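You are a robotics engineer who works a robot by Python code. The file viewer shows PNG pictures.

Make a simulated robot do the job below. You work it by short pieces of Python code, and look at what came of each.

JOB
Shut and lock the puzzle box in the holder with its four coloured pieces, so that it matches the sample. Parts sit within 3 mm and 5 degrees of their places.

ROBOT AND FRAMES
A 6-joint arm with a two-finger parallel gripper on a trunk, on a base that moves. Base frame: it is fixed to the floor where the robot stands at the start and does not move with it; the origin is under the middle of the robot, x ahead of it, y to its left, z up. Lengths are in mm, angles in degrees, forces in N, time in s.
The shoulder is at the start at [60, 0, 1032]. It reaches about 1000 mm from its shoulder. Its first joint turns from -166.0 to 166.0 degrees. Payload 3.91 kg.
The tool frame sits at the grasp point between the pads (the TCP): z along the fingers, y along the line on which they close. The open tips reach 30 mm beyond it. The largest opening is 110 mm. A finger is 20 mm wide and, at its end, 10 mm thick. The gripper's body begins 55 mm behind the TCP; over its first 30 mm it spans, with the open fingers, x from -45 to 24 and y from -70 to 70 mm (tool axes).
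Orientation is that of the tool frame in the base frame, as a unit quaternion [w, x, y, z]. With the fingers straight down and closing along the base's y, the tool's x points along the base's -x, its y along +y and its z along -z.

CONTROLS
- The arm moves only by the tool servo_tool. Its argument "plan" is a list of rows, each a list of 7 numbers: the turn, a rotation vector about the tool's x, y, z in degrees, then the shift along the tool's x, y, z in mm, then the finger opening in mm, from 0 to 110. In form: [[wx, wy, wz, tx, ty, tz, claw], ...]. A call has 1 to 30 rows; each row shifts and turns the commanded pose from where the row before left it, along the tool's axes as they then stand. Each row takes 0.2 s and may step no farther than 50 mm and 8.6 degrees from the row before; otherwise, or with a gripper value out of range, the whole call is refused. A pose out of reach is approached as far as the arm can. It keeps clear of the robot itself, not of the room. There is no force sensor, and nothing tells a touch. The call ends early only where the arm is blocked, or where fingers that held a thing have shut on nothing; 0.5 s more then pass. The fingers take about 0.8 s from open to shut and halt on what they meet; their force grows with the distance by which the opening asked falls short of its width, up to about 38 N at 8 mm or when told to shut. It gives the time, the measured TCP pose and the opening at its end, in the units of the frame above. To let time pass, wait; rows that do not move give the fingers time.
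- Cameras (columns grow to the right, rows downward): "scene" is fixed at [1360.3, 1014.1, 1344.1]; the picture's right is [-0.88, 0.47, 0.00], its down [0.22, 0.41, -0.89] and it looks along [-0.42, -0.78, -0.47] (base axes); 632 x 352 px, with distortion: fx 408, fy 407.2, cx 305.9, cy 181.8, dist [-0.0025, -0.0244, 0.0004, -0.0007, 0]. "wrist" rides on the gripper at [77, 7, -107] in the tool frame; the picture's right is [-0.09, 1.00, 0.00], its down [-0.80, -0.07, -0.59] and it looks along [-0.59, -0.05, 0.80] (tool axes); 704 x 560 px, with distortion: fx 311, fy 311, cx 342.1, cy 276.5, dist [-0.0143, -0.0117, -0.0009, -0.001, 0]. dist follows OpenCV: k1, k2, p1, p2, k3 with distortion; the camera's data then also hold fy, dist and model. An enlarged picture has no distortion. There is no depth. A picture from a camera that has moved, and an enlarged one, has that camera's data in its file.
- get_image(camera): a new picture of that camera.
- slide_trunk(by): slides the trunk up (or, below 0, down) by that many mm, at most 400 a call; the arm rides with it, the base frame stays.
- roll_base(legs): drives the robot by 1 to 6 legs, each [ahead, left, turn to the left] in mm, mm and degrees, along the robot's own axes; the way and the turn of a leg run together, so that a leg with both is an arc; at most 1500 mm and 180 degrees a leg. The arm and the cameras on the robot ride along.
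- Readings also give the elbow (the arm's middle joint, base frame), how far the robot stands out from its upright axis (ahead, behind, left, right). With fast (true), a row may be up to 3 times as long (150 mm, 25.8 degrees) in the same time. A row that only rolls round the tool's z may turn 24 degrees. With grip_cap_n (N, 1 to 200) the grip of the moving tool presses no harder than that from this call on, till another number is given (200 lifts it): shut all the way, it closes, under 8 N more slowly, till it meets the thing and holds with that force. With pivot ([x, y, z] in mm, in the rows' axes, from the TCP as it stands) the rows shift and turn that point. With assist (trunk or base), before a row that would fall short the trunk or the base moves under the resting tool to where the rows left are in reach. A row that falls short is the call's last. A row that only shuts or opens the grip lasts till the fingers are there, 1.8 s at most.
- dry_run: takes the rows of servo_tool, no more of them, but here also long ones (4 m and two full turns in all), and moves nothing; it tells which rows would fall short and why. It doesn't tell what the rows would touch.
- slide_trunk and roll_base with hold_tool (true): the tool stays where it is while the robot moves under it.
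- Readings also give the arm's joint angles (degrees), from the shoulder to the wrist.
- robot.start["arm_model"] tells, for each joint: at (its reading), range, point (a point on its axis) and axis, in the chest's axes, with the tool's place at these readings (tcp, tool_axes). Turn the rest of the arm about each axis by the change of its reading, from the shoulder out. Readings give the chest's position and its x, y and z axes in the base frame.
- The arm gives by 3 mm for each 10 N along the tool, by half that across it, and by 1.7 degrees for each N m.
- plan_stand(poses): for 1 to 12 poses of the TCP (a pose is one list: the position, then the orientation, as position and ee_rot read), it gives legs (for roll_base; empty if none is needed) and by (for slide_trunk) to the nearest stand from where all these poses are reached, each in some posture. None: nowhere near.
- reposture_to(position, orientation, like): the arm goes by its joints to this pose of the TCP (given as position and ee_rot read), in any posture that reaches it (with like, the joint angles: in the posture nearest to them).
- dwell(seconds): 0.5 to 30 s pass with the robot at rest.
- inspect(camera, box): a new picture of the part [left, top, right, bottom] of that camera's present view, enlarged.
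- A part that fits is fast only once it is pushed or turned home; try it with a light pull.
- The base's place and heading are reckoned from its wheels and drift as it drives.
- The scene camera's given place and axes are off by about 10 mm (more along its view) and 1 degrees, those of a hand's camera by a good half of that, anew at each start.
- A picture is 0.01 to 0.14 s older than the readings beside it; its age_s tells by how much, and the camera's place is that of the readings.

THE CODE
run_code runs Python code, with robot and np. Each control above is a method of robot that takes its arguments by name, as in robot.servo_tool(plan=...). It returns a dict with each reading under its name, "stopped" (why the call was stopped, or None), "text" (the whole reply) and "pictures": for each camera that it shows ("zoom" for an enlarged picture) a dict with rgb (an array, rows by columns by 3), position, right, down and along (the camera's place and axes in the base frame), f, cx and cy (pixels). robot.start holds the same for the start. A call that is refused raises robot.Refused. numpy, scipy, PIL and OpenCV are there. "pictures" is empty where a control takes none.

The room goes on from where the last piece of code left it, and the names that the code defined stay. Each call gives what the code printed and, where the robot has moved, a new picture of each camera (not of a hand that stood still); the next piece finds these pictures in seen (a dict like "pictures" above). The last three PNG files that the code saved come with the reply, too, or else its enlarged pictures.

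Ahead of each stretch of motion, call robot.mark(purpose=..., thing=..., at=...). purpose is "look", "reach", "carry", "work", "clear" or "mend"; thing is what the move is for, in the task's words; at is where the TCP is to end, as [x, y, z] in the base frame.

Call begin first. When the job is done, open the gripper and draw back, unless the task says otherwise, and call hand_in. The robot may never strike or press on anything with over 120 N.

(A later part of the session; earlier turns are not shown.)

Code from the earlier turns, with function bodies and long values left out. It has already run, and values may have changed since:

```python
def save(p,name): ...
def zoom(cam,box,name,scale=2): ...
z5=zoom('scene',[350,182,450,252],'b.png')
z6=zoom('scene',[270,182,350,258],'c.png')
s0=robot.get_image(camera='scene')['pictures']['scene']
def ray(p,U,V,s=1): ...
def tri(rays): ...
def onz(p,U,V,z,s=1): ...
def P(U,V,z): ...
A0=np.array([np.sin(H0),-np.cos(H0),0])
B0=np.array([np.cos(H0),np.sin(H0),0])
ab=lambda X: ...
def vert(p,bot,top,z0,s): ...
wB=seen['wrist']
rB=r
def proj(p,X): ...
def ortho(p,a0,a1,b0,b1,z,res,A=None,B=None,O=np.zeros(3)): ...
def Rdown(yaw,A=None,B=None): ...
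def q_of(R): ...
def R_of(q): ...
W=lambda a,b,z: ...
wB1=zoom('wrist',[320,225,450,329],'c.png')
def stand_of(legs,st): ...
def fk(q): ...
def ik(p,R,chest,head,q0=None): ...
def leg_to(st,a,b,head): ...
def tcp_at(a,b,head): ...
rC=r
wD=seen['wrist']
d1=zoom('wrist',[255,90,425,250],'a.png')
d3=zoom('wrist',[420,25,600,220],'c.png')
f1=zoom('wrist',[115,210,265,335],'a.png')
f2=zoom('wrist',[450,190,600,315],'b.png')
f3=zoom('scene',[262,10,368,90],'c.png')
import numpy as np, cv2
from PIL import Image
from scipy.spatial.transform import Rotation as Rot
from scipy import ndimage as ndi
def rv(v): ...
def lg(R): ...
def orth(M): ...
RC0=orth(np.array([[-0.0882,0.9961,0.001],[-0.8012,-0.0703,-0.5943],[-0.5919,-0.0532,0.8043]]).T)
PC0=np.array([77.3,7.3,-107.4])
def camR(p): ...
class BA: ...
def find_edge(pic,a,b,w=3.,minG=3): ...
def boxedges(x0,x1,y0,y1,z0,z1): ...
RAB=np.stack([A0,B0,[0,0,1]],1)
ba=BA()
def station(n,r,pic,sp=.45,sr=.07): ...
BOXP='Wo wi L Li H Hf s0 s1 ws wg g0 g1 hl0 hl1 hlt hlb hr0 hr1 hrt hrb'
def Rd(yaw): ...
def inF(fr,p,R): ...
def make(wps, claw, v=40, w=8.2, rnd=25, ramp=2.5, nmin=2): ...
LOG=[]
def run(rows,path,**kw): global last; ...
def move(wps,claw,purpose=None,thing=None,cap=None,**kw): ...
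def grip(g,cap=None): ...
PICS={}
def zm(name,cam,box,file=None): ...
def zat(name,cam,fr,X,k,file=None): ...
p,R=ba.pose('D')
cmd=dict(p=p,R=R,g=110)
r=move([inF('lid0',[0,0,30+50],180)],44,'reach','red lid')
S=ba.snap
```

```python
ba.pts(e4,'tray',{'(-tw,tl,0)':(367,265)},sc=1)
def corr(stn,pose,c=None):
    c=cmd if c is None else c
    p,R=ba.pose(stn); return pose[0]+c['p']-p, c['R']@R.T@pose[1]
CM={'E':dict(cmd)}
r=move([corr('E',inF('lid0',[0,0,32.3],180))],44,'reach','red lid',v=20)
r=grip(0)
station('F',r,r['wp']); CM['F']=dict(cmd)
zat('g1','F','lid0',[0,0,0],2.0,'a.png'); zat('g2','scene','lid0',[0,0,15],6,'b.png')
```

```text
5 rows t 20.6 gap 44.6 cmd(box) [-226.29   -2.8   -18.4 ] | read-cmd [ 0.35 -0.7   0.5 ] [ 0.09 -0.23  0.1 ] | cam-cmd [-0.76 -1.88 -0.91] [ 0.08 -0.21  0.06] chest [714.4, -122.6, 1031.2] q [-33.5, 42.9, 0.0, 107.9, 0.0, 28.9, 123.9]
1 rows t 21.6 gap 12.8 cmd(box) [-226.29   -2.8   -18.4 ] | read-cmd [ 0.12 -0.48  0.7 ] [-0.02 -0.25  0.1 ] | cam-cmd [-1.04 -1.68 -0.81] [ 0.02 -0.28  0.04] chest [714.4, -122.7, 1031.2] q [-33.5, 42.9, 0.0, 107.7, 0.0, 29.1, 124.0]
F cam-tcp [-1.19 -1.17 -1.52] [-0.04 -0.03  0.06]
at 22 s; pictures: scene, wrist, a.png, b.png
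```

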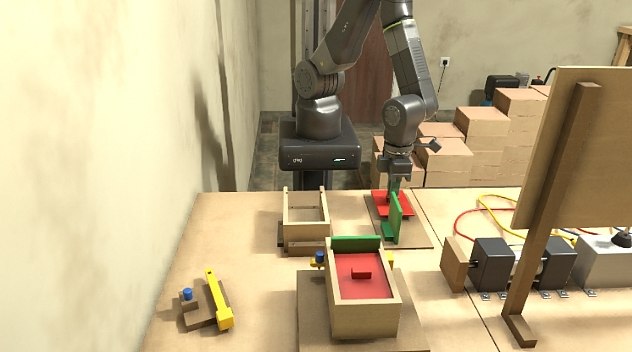

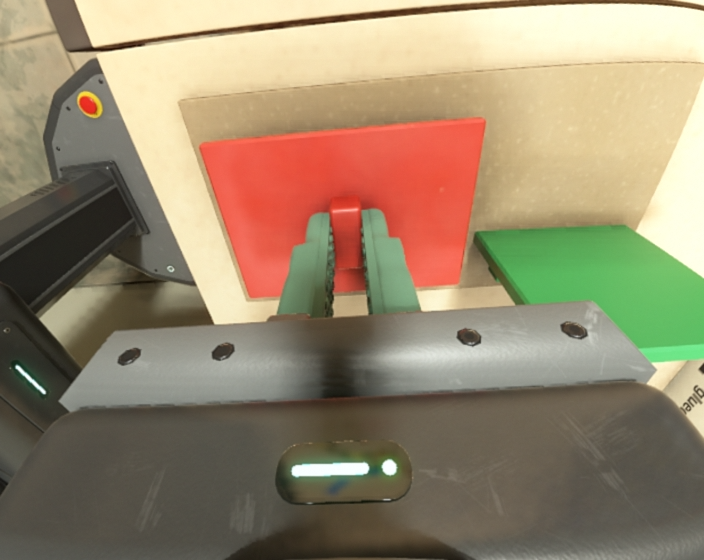

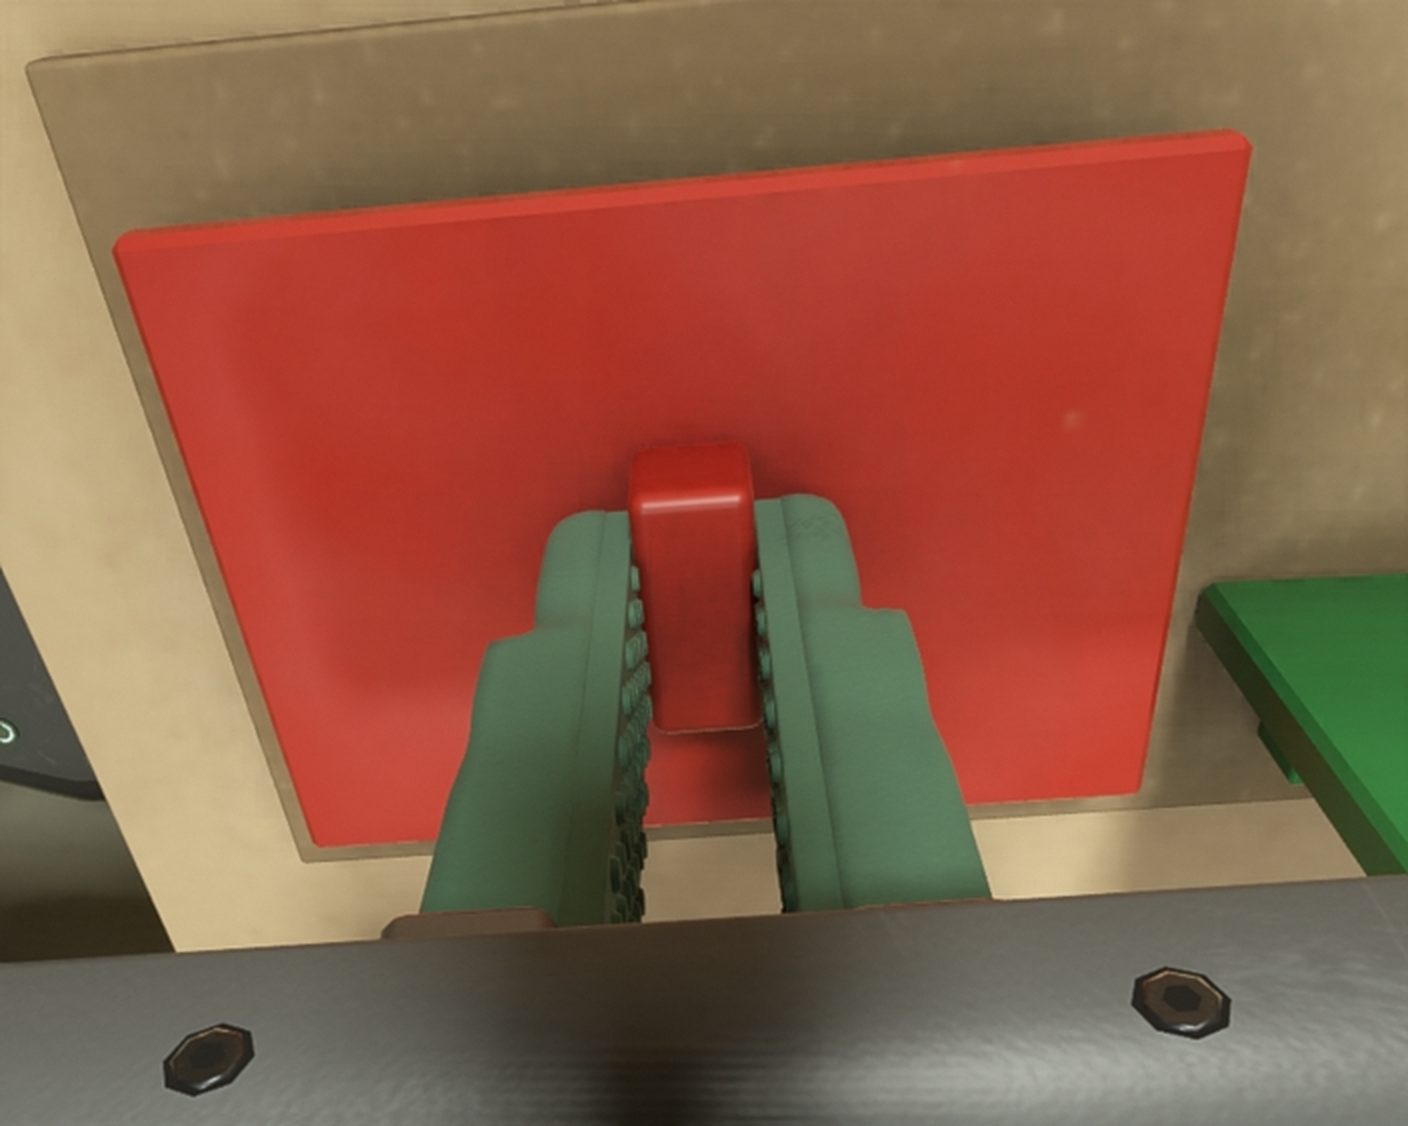

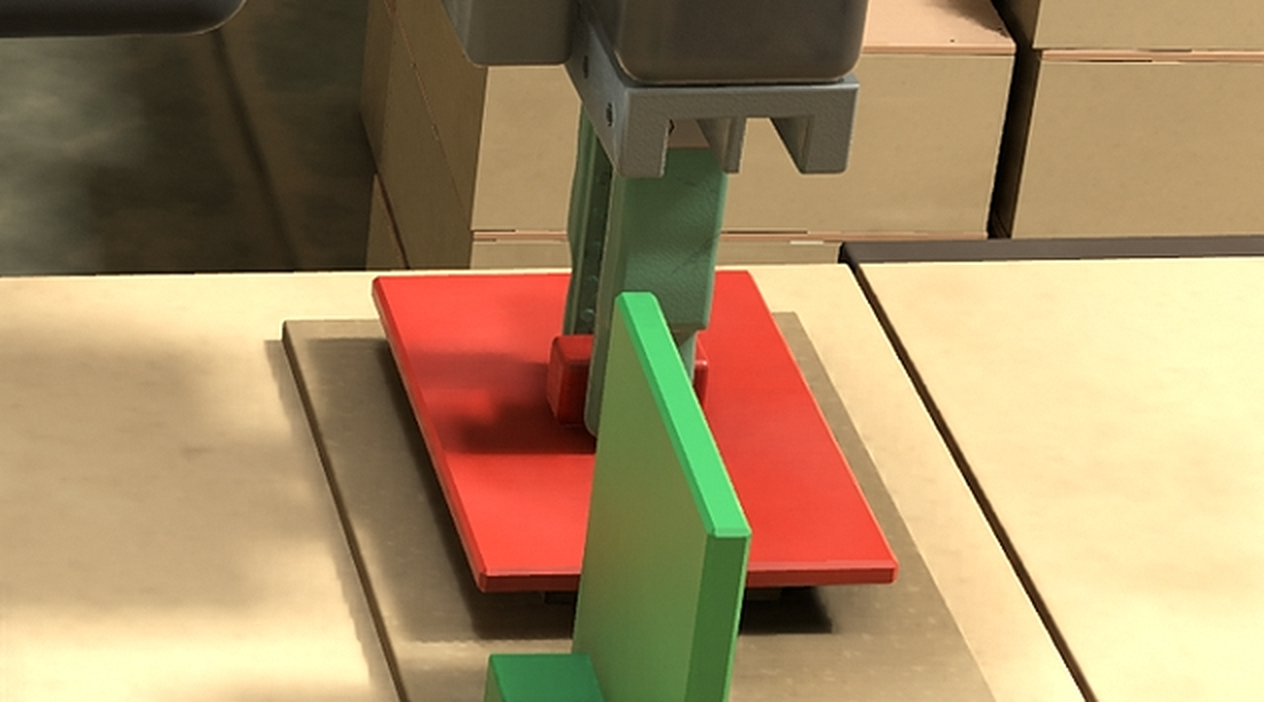

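```python
ba.frame('lidF',[0,0,0],np.eye(3),[.5,.8,.1],[.15,.15,.5],'lid0')
def lid_obs(pic,fr,w=5,front=True):
    S(pic,fr,'[(-lw,-ll-ch,-ch),(lw,-ll-ch,-ch)]',w=w)
    if front: S(pic,fr,'[(-lw,ll+ch,-ch),(lw,ll+ch,-ch)]',w=w)
    S(pic,fr,'[(lw+ch,-ll,-ch),(lw+ch,ll,-ch)]',t0=.02,t1=.13,w=w)
    S(pic,fr,'[(lw+ch,-ll,-ch),(lw+ch,ll,-ch)]',t0=.82,t1=.98,w=w)
    S(pic,fr,'[(-lw-ch,-ll,ch-LT),(-lw-ch,ll,ch-LT)]',w=w)
lid_obs(g1,'lidF')
ba.pts(g1,'tray',{'(-tw,-tl,0)':(27,69),'(tw,-tl,0)':(304,862)})
ba.pts(g1,'gate0',{'(-gt,-gw+ch,ch-gh)':(1216,584)})
ba.solve(); ba.showf('lidF','F'); ba.showf('F','box')
r=move([inF('box',[-226,-8,12],180),inF('box',[-135,-78,25],180),inF('box',[0,-68,24.5],180)],0,'carry','red lid',v=[22,36,36],rnd=[20,40])
station('G',r,r['wp']); CM['G']=dict(cmd)
zat('h1','G','G',[0,0,32],2.0,'a.png'); zat('h2','scene','box',[0,-10,-5],6,'b.png'); zat('h3','G','box',[-8,10,-15],2.4,'c.png')
```

```text
rms 1.67 n 274
  out d3 lid0 (lw,-ll,0) [-4.6  0.6]
  out d3 lid0 (lw,ll,0) [-4.6 -0.7]
  out e1 lid0 [(lw+ch,-ll,-ch),(lw+ch,ll,-ch)] [-17.9 -17. ]
lidF in F [-0.09 -0.1  32.28] ypr [-179.78    0.2   179.94] delta [ 0.11 -0.03  0.02  0.05 -0.17  0.04] sd [0.19 0.2  0.1  0.12 0.13 0.11]
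F in box [-226.02   -3.61  -18.19] ypr [-179.75   -0.02  179.88] delta [-0.48  0.17 -0.09  0.02  0.02 -0.03] sd [0.32 0.32 0.34 0.07 0.07 0.06]
10 rows t 24.1 gap 12.8 cmd(box) [ -0.  -68.   24.5] | read-cmd [ 0.02 -0.94  1.29] [0.11 0.02 0.37] | cam-cmd [-0.43 -2.27  1.15] [0.14 0.01 0.34] chest [715.1, -124.7, 1033.6] q [-0.2, 30.1, 0.0, 122.9, 0.1, 26.9, 90.5]
G cam-tcp [-0.48 -1.31 -0.13] [-0.03 -0.02  0.03]
at 24 s; pictures: scene, wrist, a.png, b.png, c.png
```

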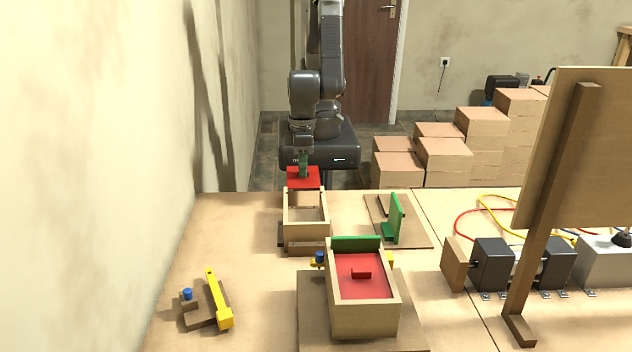

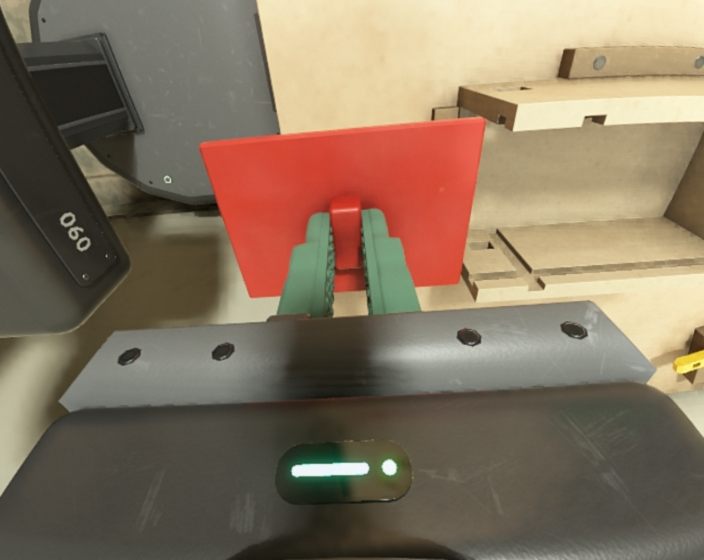

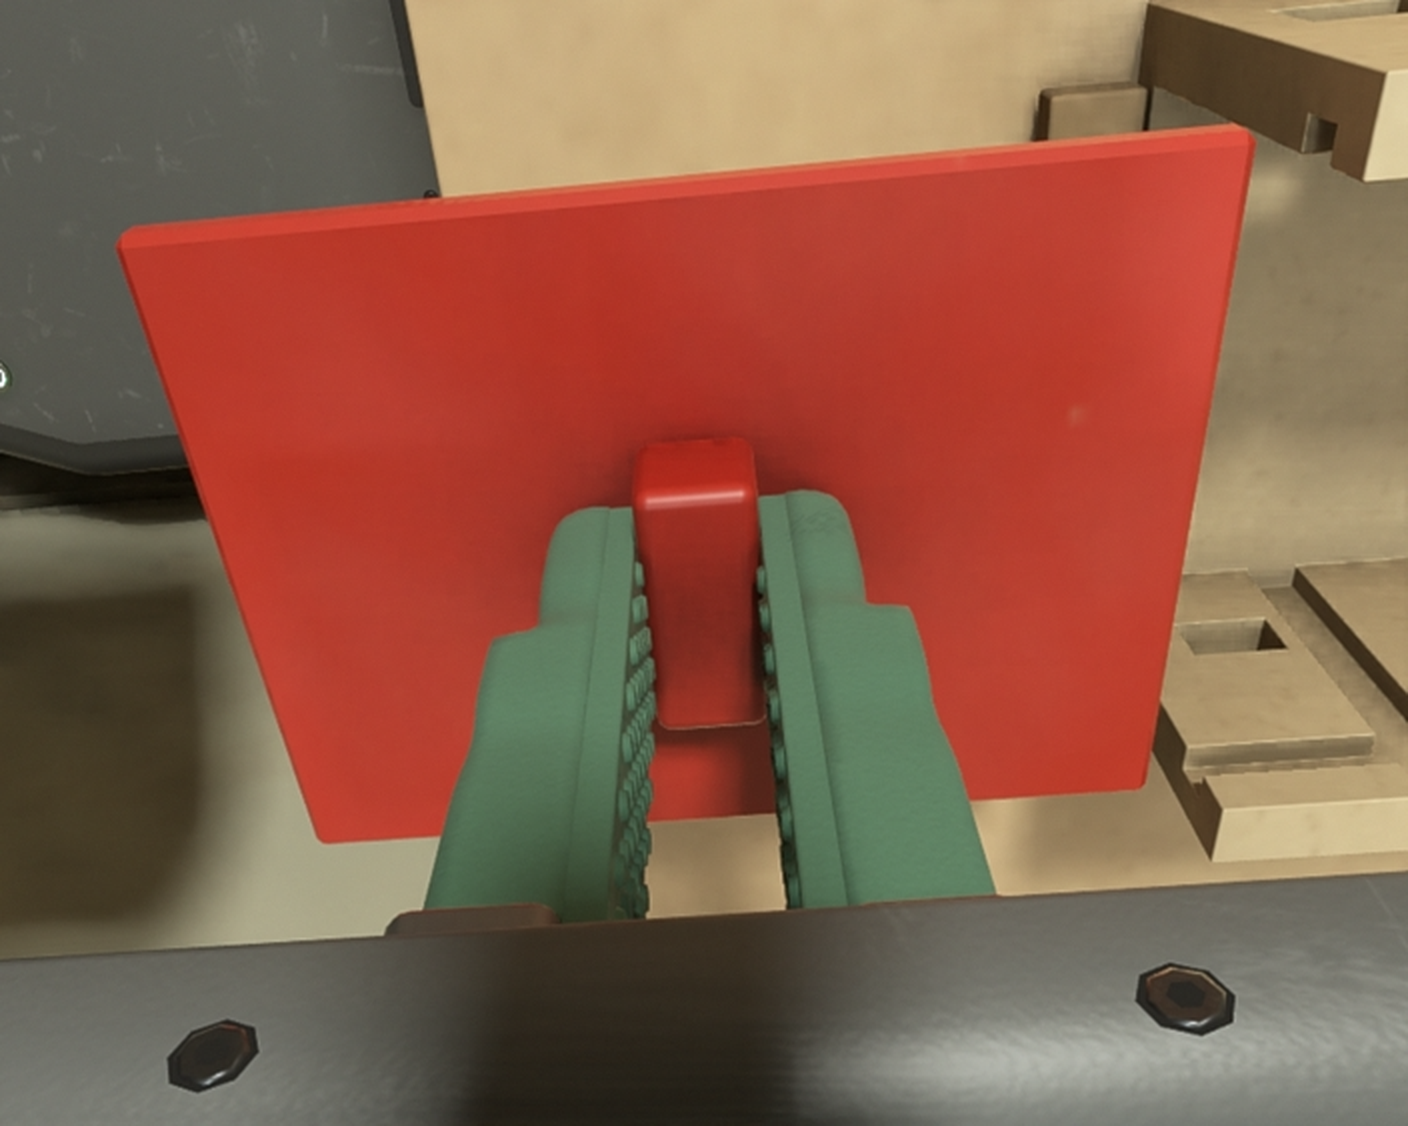

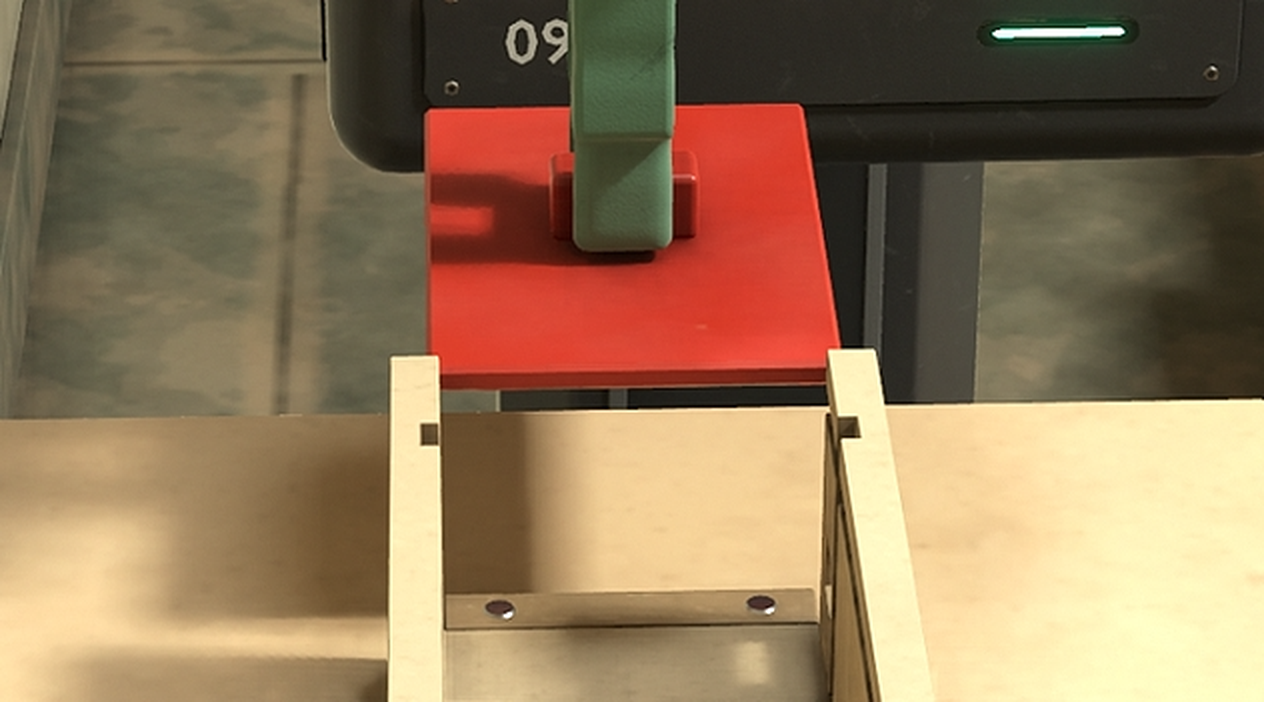

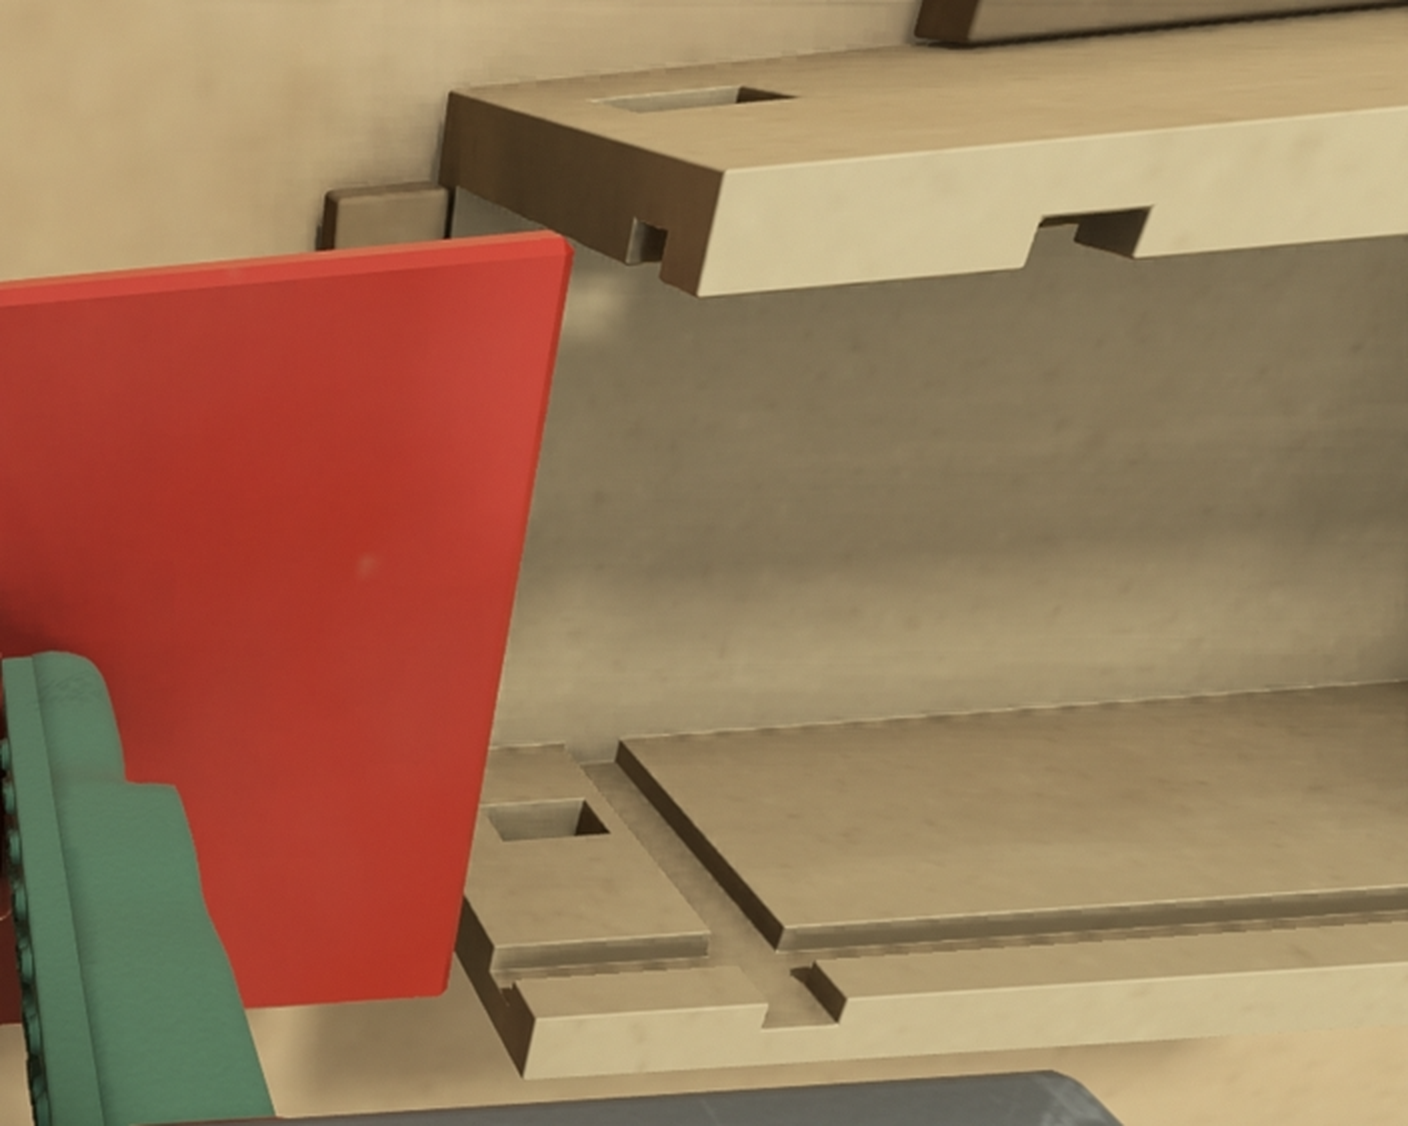

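```python
ba.obs=[o for o in ba.obs if not(o.get('pic') is g1 and o['fr']=='lidF')]
def lid_uv(pic,fr,dx,dy):
    D=lambda *a:[(u+dx,v+dy) for u,v in a]
    S(pic,fr,'[(-lw,-ll-ch,-ch),(lw,-ll-ch,-ch)]',uv=D((113,250),(314,839)),w=2.5)
    S(pic,fr,'[(-lw,ll+ch,-ch),(lw,ll+ch,-ch)]',uv=D((1252,147),(1142,785)),w=2.5)
    S(pic,fr,'[(lw+ch,-ll,-ch),(lw+ch,ll,-ch)]',uv=D((320,847),(436,840)),w=2.5)
    S(pic,fr,'[(lw+ch,-ll,-ch),(lw+ch,ll,-ch)]',uv=D((968,804),(1138,792)),w=2.5)
    S(pic,fr,'[(-lw-ch,-ll,ch-LT),(-lw-ch,ll,ch-LT)]',uv=D((130,230),(1232,128)),w=2.5)
lid_uv(g1,'lidF',0,0)
p,R=ba.rel('lidF','F'); ba.frame('lidG',p,R,1,1,'G')
lid_uv(h1,'lidG',4,-4)
ba.pts(h1,'box',{'(-Wo,0,0)':(1386,72),'(-wi,0,0)':(1364,181),'(Wo,0,0)':(1212,862),'(wi,0,0)':(1222,809)})
ba.pts(h3,'box',{'(-Wo,0,0)':(724,171),'(-wi,0,0)':(698,297),'(-Wo,0,-H)':(451,92),'(Wo,0,0)':(525,1080),'(wi,0,0)':(536,1018),
'(-wg,0,-g1)':(634,217),'(-wi,0,-g1)':(626,265),'(-wg,0,-g0)':(668,230),'(-wi,0,-g0)':(659,279),
'(-ws,s0,0)':(1041,217),'(-ws,s1,0)':(1154,205),'(-wi,s0,0)':(1025,267),'(-wi,s1,0)':(1135,258),
'(wi,s1,-Hf)':(621,739),'(wi,s0,-Hf)':(563,743),'(wi,s1,-g1)':(784,928),'(wi,s0,-g1)':(709,932),'(wi,0,-g1)':(495,947),'(wi,s1,-g0)':(815,961),'(wi,0,-g0)':(515,981),'(wi,s1,0)':(847,999),'(ws,s1,0)':(839,1023),'(wi,s0,0)':(768,1004),'(ws,s0,0)':(761,1028),
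'(wi,hr1,-hrb)':(584,799),'(wi,hr1,-hrt)':(611,833),'(wi,hr0,-hrt)':(503,840),'(wi,hr0,-hrb)':(482,806),
'(-Wo,hl1,-hlb)':(740,86),'(-Wo,hl1,-hlt)':(797,98),'(-Wo,hl0,-hlb)':(591,100),'(-Wo,hl0,-hlt)':(636,113)},sig=.7)
S(h3,'box','[(-Wo,0,0),(-Wo,50,0)]',uv=[(724,171),(1400,106)])
S(h3,'box','[(-wi,0,0),(-wi,50,0)]',uv=[(1135,258),(1400,235)])
S(h3,'box','[(Wo,0,0),(Wo,50,0)]',uv=[(525,1080),(1100,1042)])
S(h3,'box','[(wi,0,0),(wi,50,0)]',uv=[(847,999),(1400,962)])
S(h3,'lidG','[(-lw,ll+ch,-ch),(lw,ll+ch,-ch)]',uv=[(574,253),(447,988)],w=2.5)
S(h3,'lidG','[(-lw-ch,-ll,ch-LT),(-lw-ch,ll,ch-LT)]',uv=[(10,281),(552,231)],w=2.5)
S(h3,'lidG','[(lw+ch,-ll,-ch),(lw+ch,ll,-ch)]',uv=[(246,1008),(442,995)],w=2.5)
ba.pts(h2,'box',{'(Wo,0,0)':(391,357),'(wi,0,0)':(438,356),'(-wi,0,0)':(828,350),'(-Wo,0,0)':(875,349),'(ws,s0,0)':(420,423),'(ws,s1,0)':(420,446),'(-ws,s0,0)':(858,416),'(-ws,s1,0)':(861,438)},sig=.7)
S(h2,'lidG','[(lw+ch,-ll,-ch),(lw+ch,ll,-ch)]',uv=[(425,115),(428,355)],t0=.3,w=2.5)
S(h2,'lidG','[(-lw-ch,-ll,-ch),(-lw-ch,ll,-ch)]',uv=[(804,108),(840,348)],w=2.5)
S(h2,'lidG','[(-lw,-ll,0),(lw,-ll,0)]',uv=[(680,105),(798,103)],w=2.5)
S(h2,'lidG','[(-lw,-ll,0),(lw,-ll,0)]',uv=[(432,109),(568,107)],w=2.5)
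S(h2,'lidG','[(-lw,ll,-LT),(lw,ll,-LT)]',uv=[(442,390),(825,385)],w=2.5,sig=.8)
ba.solve()
ba.show(BOXP+' lw ll LT ch tw tl gD gE po fw ft gw gt gh fo fh fy')
ba.showf('he')
for n in ('scene','D','E','F','G','box'): ba.showf(n,'ab')
ba.showf('lidF','F');ba.showf('lidG','G');ba.showf('lidG','box');ba.showf('G','box')
def inbox(fr,e): p,R=ba.rel(fr,'box'); return np.atleast_2d(ba.ev(e))@R.T+p
np.set_printoptions(precision=2)
print(inbox('lidG','[(-lw-ch,ll+ch,-LT/2),(lw+ch,ll+ch,-LT/2),(0,-ll-ch,-LT/2)]'),ba.ev('-(g0+g1)/2'))
zat('h4','G','box',[-43,-4,-10],6,'a.png'); zat('h5','G','box',[43,-4,-10],6,'b.png')
```

```text
rms 0.62 n 396
  out d1 box (-wi,Li,-Hf) [ 2.7 -1. ]
Wo=49.74±0.09, wi=40.06±0.07, L=165.44±0.40, Li=155.59±0.35, H=73.82±0.34, Hf=66.66±0.26, s0=27.36±0.09, s1=36.42±0.10, ws=43.93±0.09, wg=44.04±0.11, g0=7.59±0.13, g1=14.93±0.13, hl0=8.28±0.27, hl1=24.46±0.32, hlt=37.94±0.59, hlb=50.31±0.61, hr0=9.50±0.16, hr1=24.30±0.17, hrt=39.74±0.25, hrb=49.44±0.26, lw=41.93±0.10, ll=59.68±0.12, LT=6.35±0.26, ch=1.21±0.09, tw=59.36±0.14, tl=119.39±0.22, gD=54.91±0.09, gE=22.23±0.12, po=0.74±0.15, fw=9.68±0.07, ft=29.97±0.29, gw=43.17±0.17, gt=3.92±0.11, gh=89.93±0.26, fo=23.74±0.34, fh=13.64±0.49, fy=29.44±0.35
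he in None [  71.41    4.07 -106.83] ypr [ 95.1   -0.13 -36.14] delta [-2.69  4.61  4.11  0.32 -0.08 -0.01] sd [0.21 0.24 0.43 0.06 0.07 0.05]
scene in ab [ 826.19 1500.71 1348.64] ypr [ 176.03   -0.43 -118.68] delta [-48.34  -6.47   2.54  -0.94   1.8    0.47] sd [1.55 1.37 1.51 0.07 0.09 0.07]
D in ab [ 749.11  624.49 1146.72] ypr [-90.77  -0.14 179.89] delta [ 0.4   0.35 -0.34 -0.04  0.02 -0.03] sd [0.35 0.34 0.37 0.05 0.06 0.05]
E in ab [541.18 624.41 885.25] ypr [ 178.36    0.25 -179.84] delta [ 0.41 -0.06  0.3   0.01  0.   -0.02] sd [0.3  0.29 0.27 0.06 0.06 0.05]
F in ab [541.09 624.07 836.39] ypr [178.81   0.01 179.88] delta [-0.41  0.07 -0.24  0.01 -0.02 -0.04] sd [0.31 0.3  0.3  0.07 0.07 0.06]
G in ab [765.59 552.88 879.96] ypr [178.82  -0.03 179.85] delta [-0.33  0.39  0.17 -0.02  0.01  0.09] sd [0.3  0.32 0.3  0.06 0.06 0.05]
box in ab [767.08 621.75 854.42] ypr [-1.42  0.01 -0.01] delta [17.07  7.74  1.82 -0.    0.   -1.42] sd [0.32 0.3  0.35 0.01 0.01 0.08]
lidF in F [ 1.24 -0.05 32.53] ypr [-179.74   -0.02  179.86] delta [-0.03  0.01 -0.   -0.01  0.    0.02] sd [0.19 0.2  0.1  0.12 0.12 0.11]
lidG in G [ 1.22 -0.05 32.54] ypr [-179.79   -0.01  179.84] delta [-1.31  0.05 -0.26 -0.1   0.22  0.01] sd [0.17 0.08 0.41 0.11 0.12 0.09]
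lidG in box [ -1.03 -68.85  -7.01] ypr [0.03 0.04 0.  ] delta [-1.31  0.05 -0.26 -0.1   0.22  0.01] sd [0.17 0.08 0.41 0.11 0.12 0.09]
G in box [  0.21 -68.89  25.53] ypr [-179.77   -0.02  179.84] delta [-0.33  0.39  0.17 -0.02  0.01  0.09] sd [0.3  0.32 0.3  0.06 0.06 0.05]
[[ -44.2    -7.99  -10.15]
 [  42.08   -7.95  -10.21]
 [  -1.   -129.73  -10.19]] -11.258712585267453
at 24 s; pictures: a.png, b.png
```

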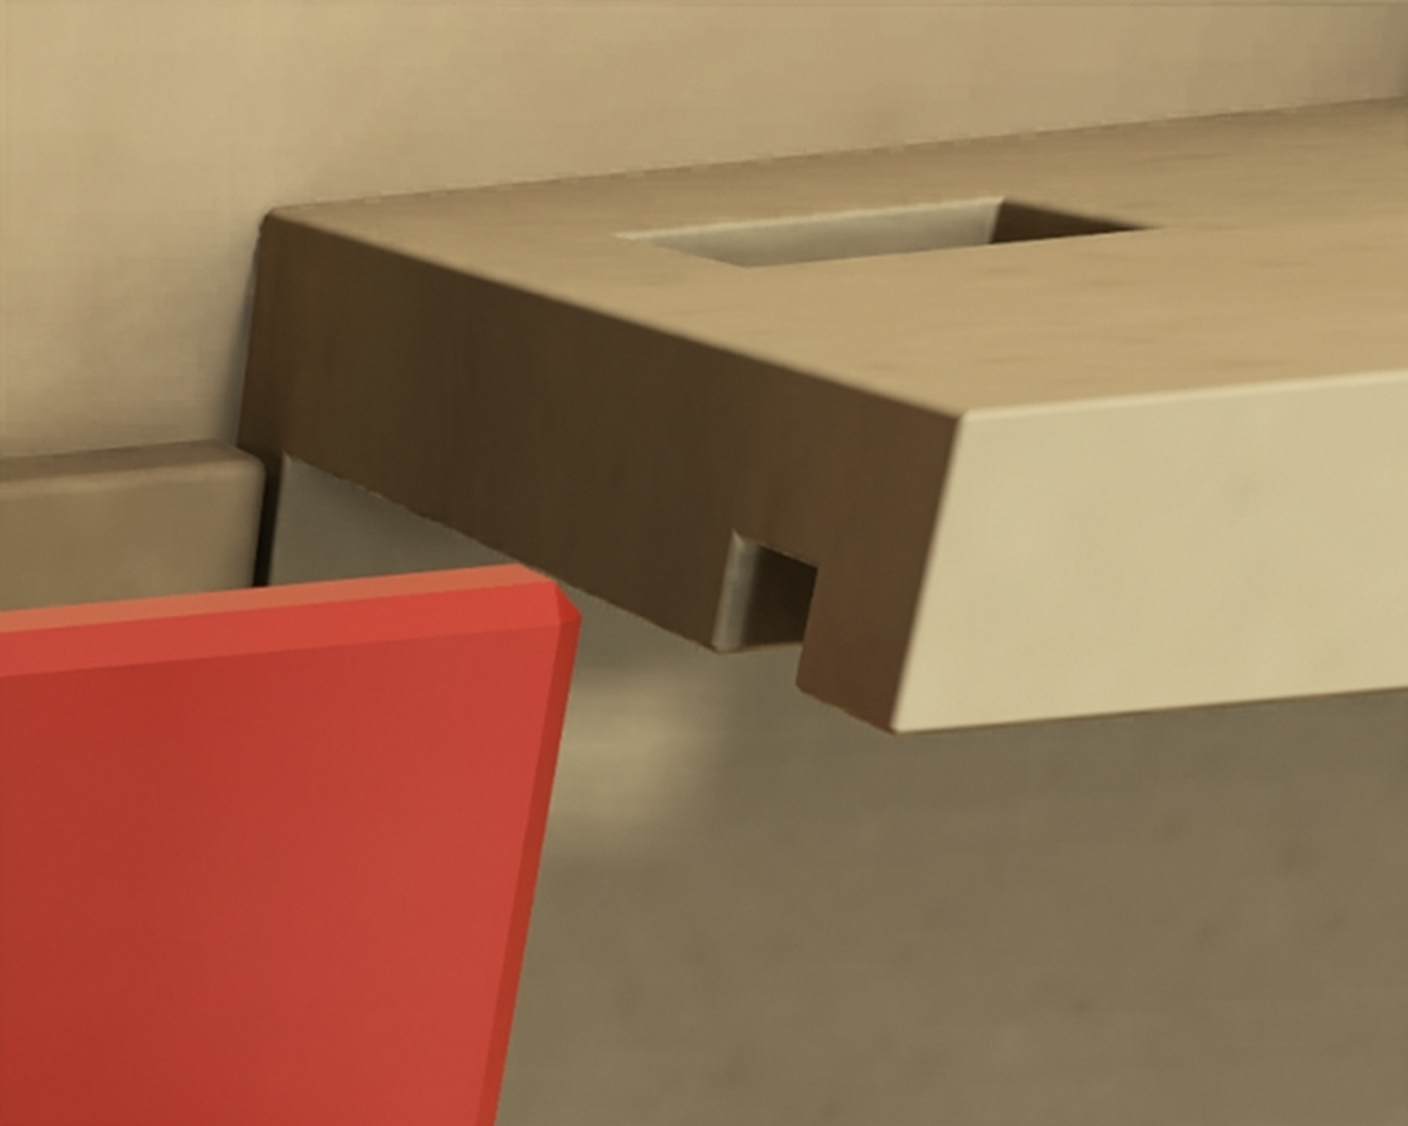

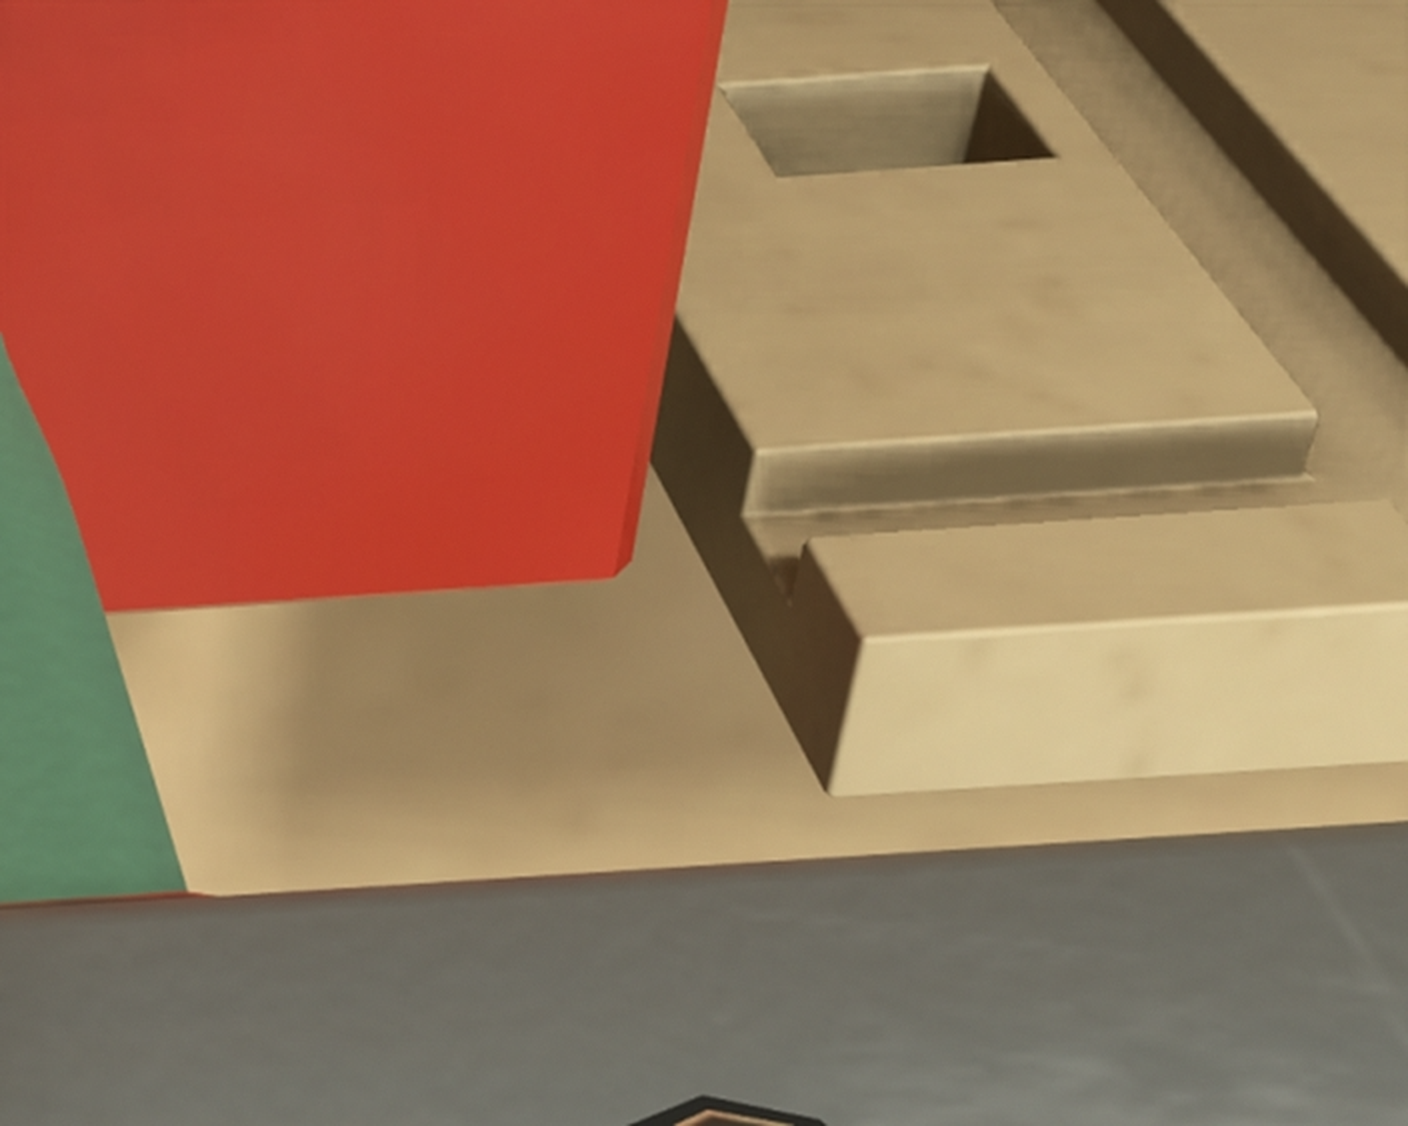

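```python
def sh(d,c=None,fr='box'):
    c=cmd if c is None else c
    return c['p']+ba.pose(fr)[1]@np.array(d,float),c['R']
r=move([sh([1.05,3,-1.1]),sh([1.05,20,-1.1])],0,'work','red lid',v=[2.5,4],rnd=1,ramp=1.5)
station('I',r,r['wp']); CM['I']=dict(cmd)
zat('i1','I','I',[0,0,32],2.0,'a.png'); zat('i2','scene','box',[0,-10,-5],6,'b.png')
```

```text
7 rows t 26.5 gap 12.8 cmd(box) [  1.13 -47.67  23.38] | read-cmd [-0.93 -0.28  1.09] [0.22 0.05 0.15] | cam-cmd [-0.32 -1.28  0.66] [0.29 0.07 0.17] chest [715.1, -124.7, 1033.6] q [0.0, 31.7, 0.0, 119.7, 0.1, 28.3, 90.4]
I cam-tcp [ 0.59 -1.02 -0.43] [-0.06  0.02 -0.02]
at 27 s; pictures: scene, wrist, a.png, b.png
```

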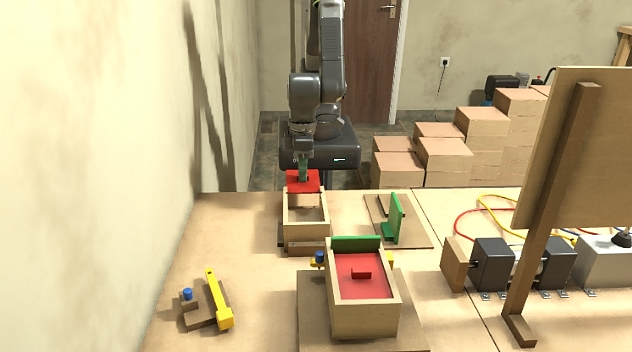

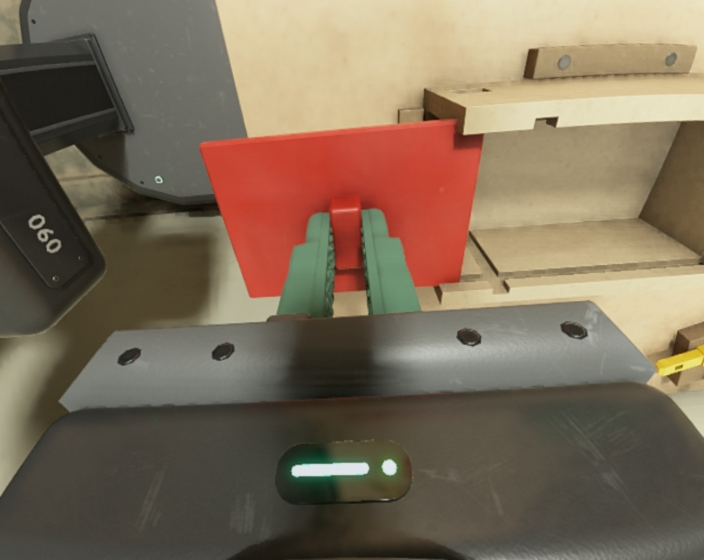

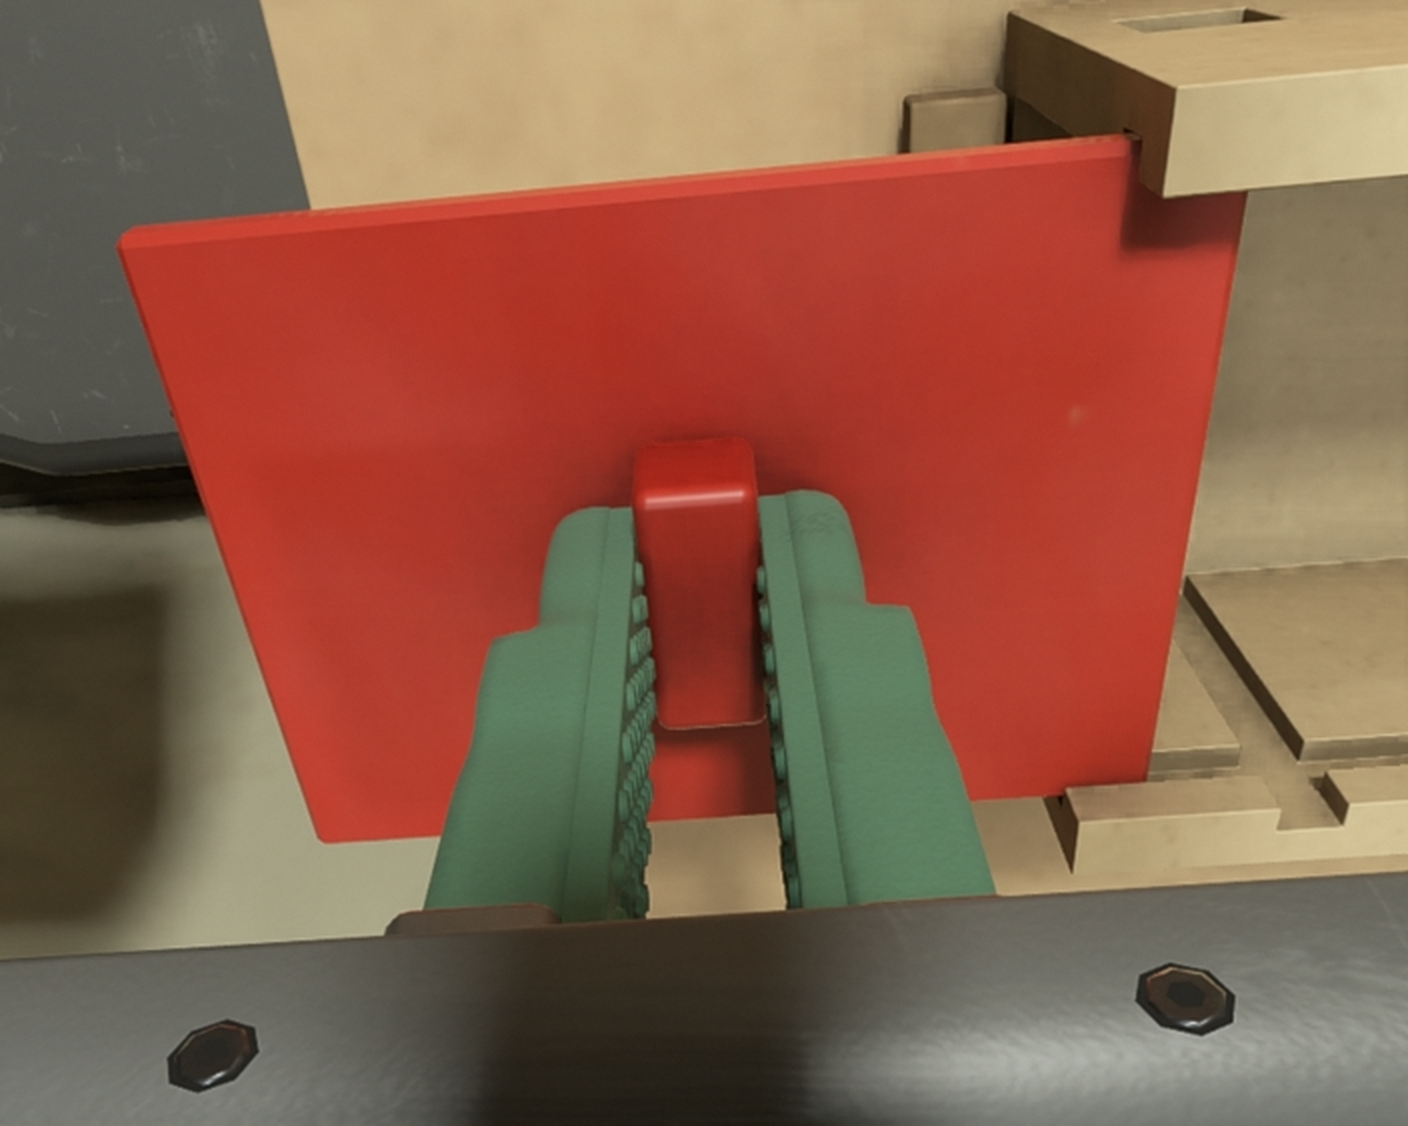

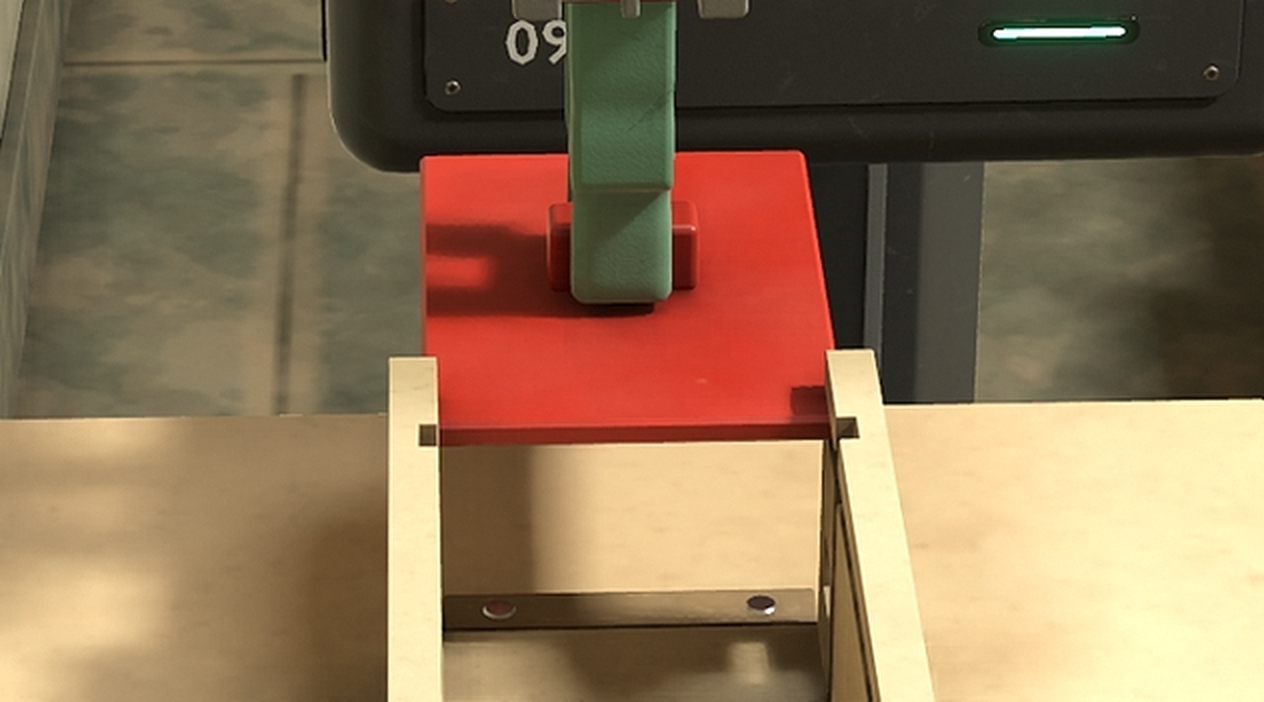

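```python
ba.frame('boxI',[0,0,0],np.eye(3),[.5,.5,.02],[.01,.01,.3],'box')
p,R=ba.rel('lidG','G'); ba.frame('lidI',p,R,.1,.1,'I')
lid_uv(i1,'lidI',4,-4)
ba.pts(i1,'boxI',{'(-Wo,0,0)':(1175,87),'(-wi,0,0)':(1163,198),'(Wo,0,0)':(1073,871),'(wi,0,0)':(1079,820),'(-Wo,0,-H)':(1009,12),'(wi,s1,-Hf)':(1186,577),'(wi,s1,-g1)':(1305,740),'(wi,s1,0)':(1350,803),'(ws,s1,0)':(1342,825),'(wi,s0,0)':(1281,808)},sig=.7)
ba.pts(i2,'boxI',{'(Wo,0,0)':(389,358),'(wi,0,0)':(436,357),'(-wi,0,0)':(826,351),'(-Wo,0,0)':(873,350),'(ws,s0,0)':(419,424),'(ws,s1,0)':(419,447),'(-ws,s0,0)':(856,417),'(-ws,s1,0)':(859,439)},sig=.7)
S(i2,'lidI','[(lw+ch,-ll,-ch),(lw+ch,ll,-ch)]',uv=[(420,162),(423,355)],t0=.2,w=2.5)
S(i2,'lidI','[(-lw-ch,-ll,-ch),(-lw-ch,ll,-ch)]',uv=[(805,156),(834,348)],w=2.5)
S(i2,'lidI','[(-lw,-ll,0),(lw,-ll,0)]',uv=[(680,152),(798,150)],w=2.5)
S(i2,'lidI','[(-lw,-ll,0),(lw,-ll,0)]',uv=[(428,156),(565,154)],w=2.5)
ba.solve(); ba.showf('boxI','box'); ba.showf('lidI','boxI');ba.showf('lidI','box'); ba.showf('I','box'); print(h2['cx'],h2['cy'],i2['cx'],i2['cy'])
```

```text
no edge i2 [(lw+ch,-ll,-ch),(lw+ch,ll,-ch)]
rms 0.62 n 448
  out d1 box (-wi,Li,-Hf) [ 2.7 -0.9]
boxI in box [ 0.46  0.27 -0.  ] ypr [0.09 0.   0.  ] delta [ 0.46  0.27 -0.    0.    0.    0.09] sd [0.11 0.21 0.02 0.01 0.01 0.09]
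lidI in boxI [ -0.49 -48.67  -8.45] ypr [-0.06  0.04  0.18] delta [ 0.01  0.03 -0.    0.06 -0.02  0.02] sd [0.08 0.06 0.1  0.08 0.08 0.07]
lidI in box [  0.04 -48.41  -8.45] ypr [0.03 0.04 0.18] delta [ 0.01  0.03 -0.    0.06 -0.02  0.02] sd [0.08 0.06 0.1  0.08 0.08 0.07]
I in box [  1.27 -48.55  24.09] ypr [-179.79   -0.04  179.72] delta [-0.51 -0.12  0.05 -0.   -0.02 -0.04] sd [0.26 0.29 0.26 0.06 0.06 0.06]
330.2 150.2 330.2 150.2
at 27 s; pictures: none, as the robot has not moved
```

```python
def shr(d,w,piv=(0,0,0),c=None,fr='box'):
    c=cmd if c is None else c; Q=ba.pose(fr)[1]; Rw=rv(Q@np.array(w,float)); pv=c['R']@np.array(piv,float)
    return c['p']+pv-Rw@pv+Q@np.array(d,float),Rw@c['R']
r=move([shr([.2,30,.1],[-.1,0,0],[0,0,35]),shr([.3,138,.1],[-.12,0,0],[0,0,35]),shr([.3,147,.1],[-.12,0,0],[0,0,35])],0,'work','red lid',v=[8,14,4],rnd=1,ramp=1.5)
station('J',r,r['wp']); CM['J']=dict(cmd)
zat('j1','J','J',[0,0,32],1.7,'a.png'); zat('j2','scene','box',[0,80,-5],6,'b.png'); zat('j3','J','box',[-43,33,-10],6,'c.png')
```

```text
15 rows t 29.8 gap 12.8 cmd(box) [ 1.69 99.42 23.37] | read-cmd [1.08 0.91 1.02] [0.09 0.11 0.26] | cam-cmd [ 0.43 -2.6   0.57] [0.14 0.03 0.29] chest [715.3, -124.4, 1033.6] q [0.3, 42.4, 0.0, 95.0, 0.1, 42.6, 90.1]
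J cam-tcp [-0.73 -3.49 -0.45] [-0.05 -0.08 -0.03]
at 30 s; pictures: scene, wrist, a.png, b.png, c.png
```

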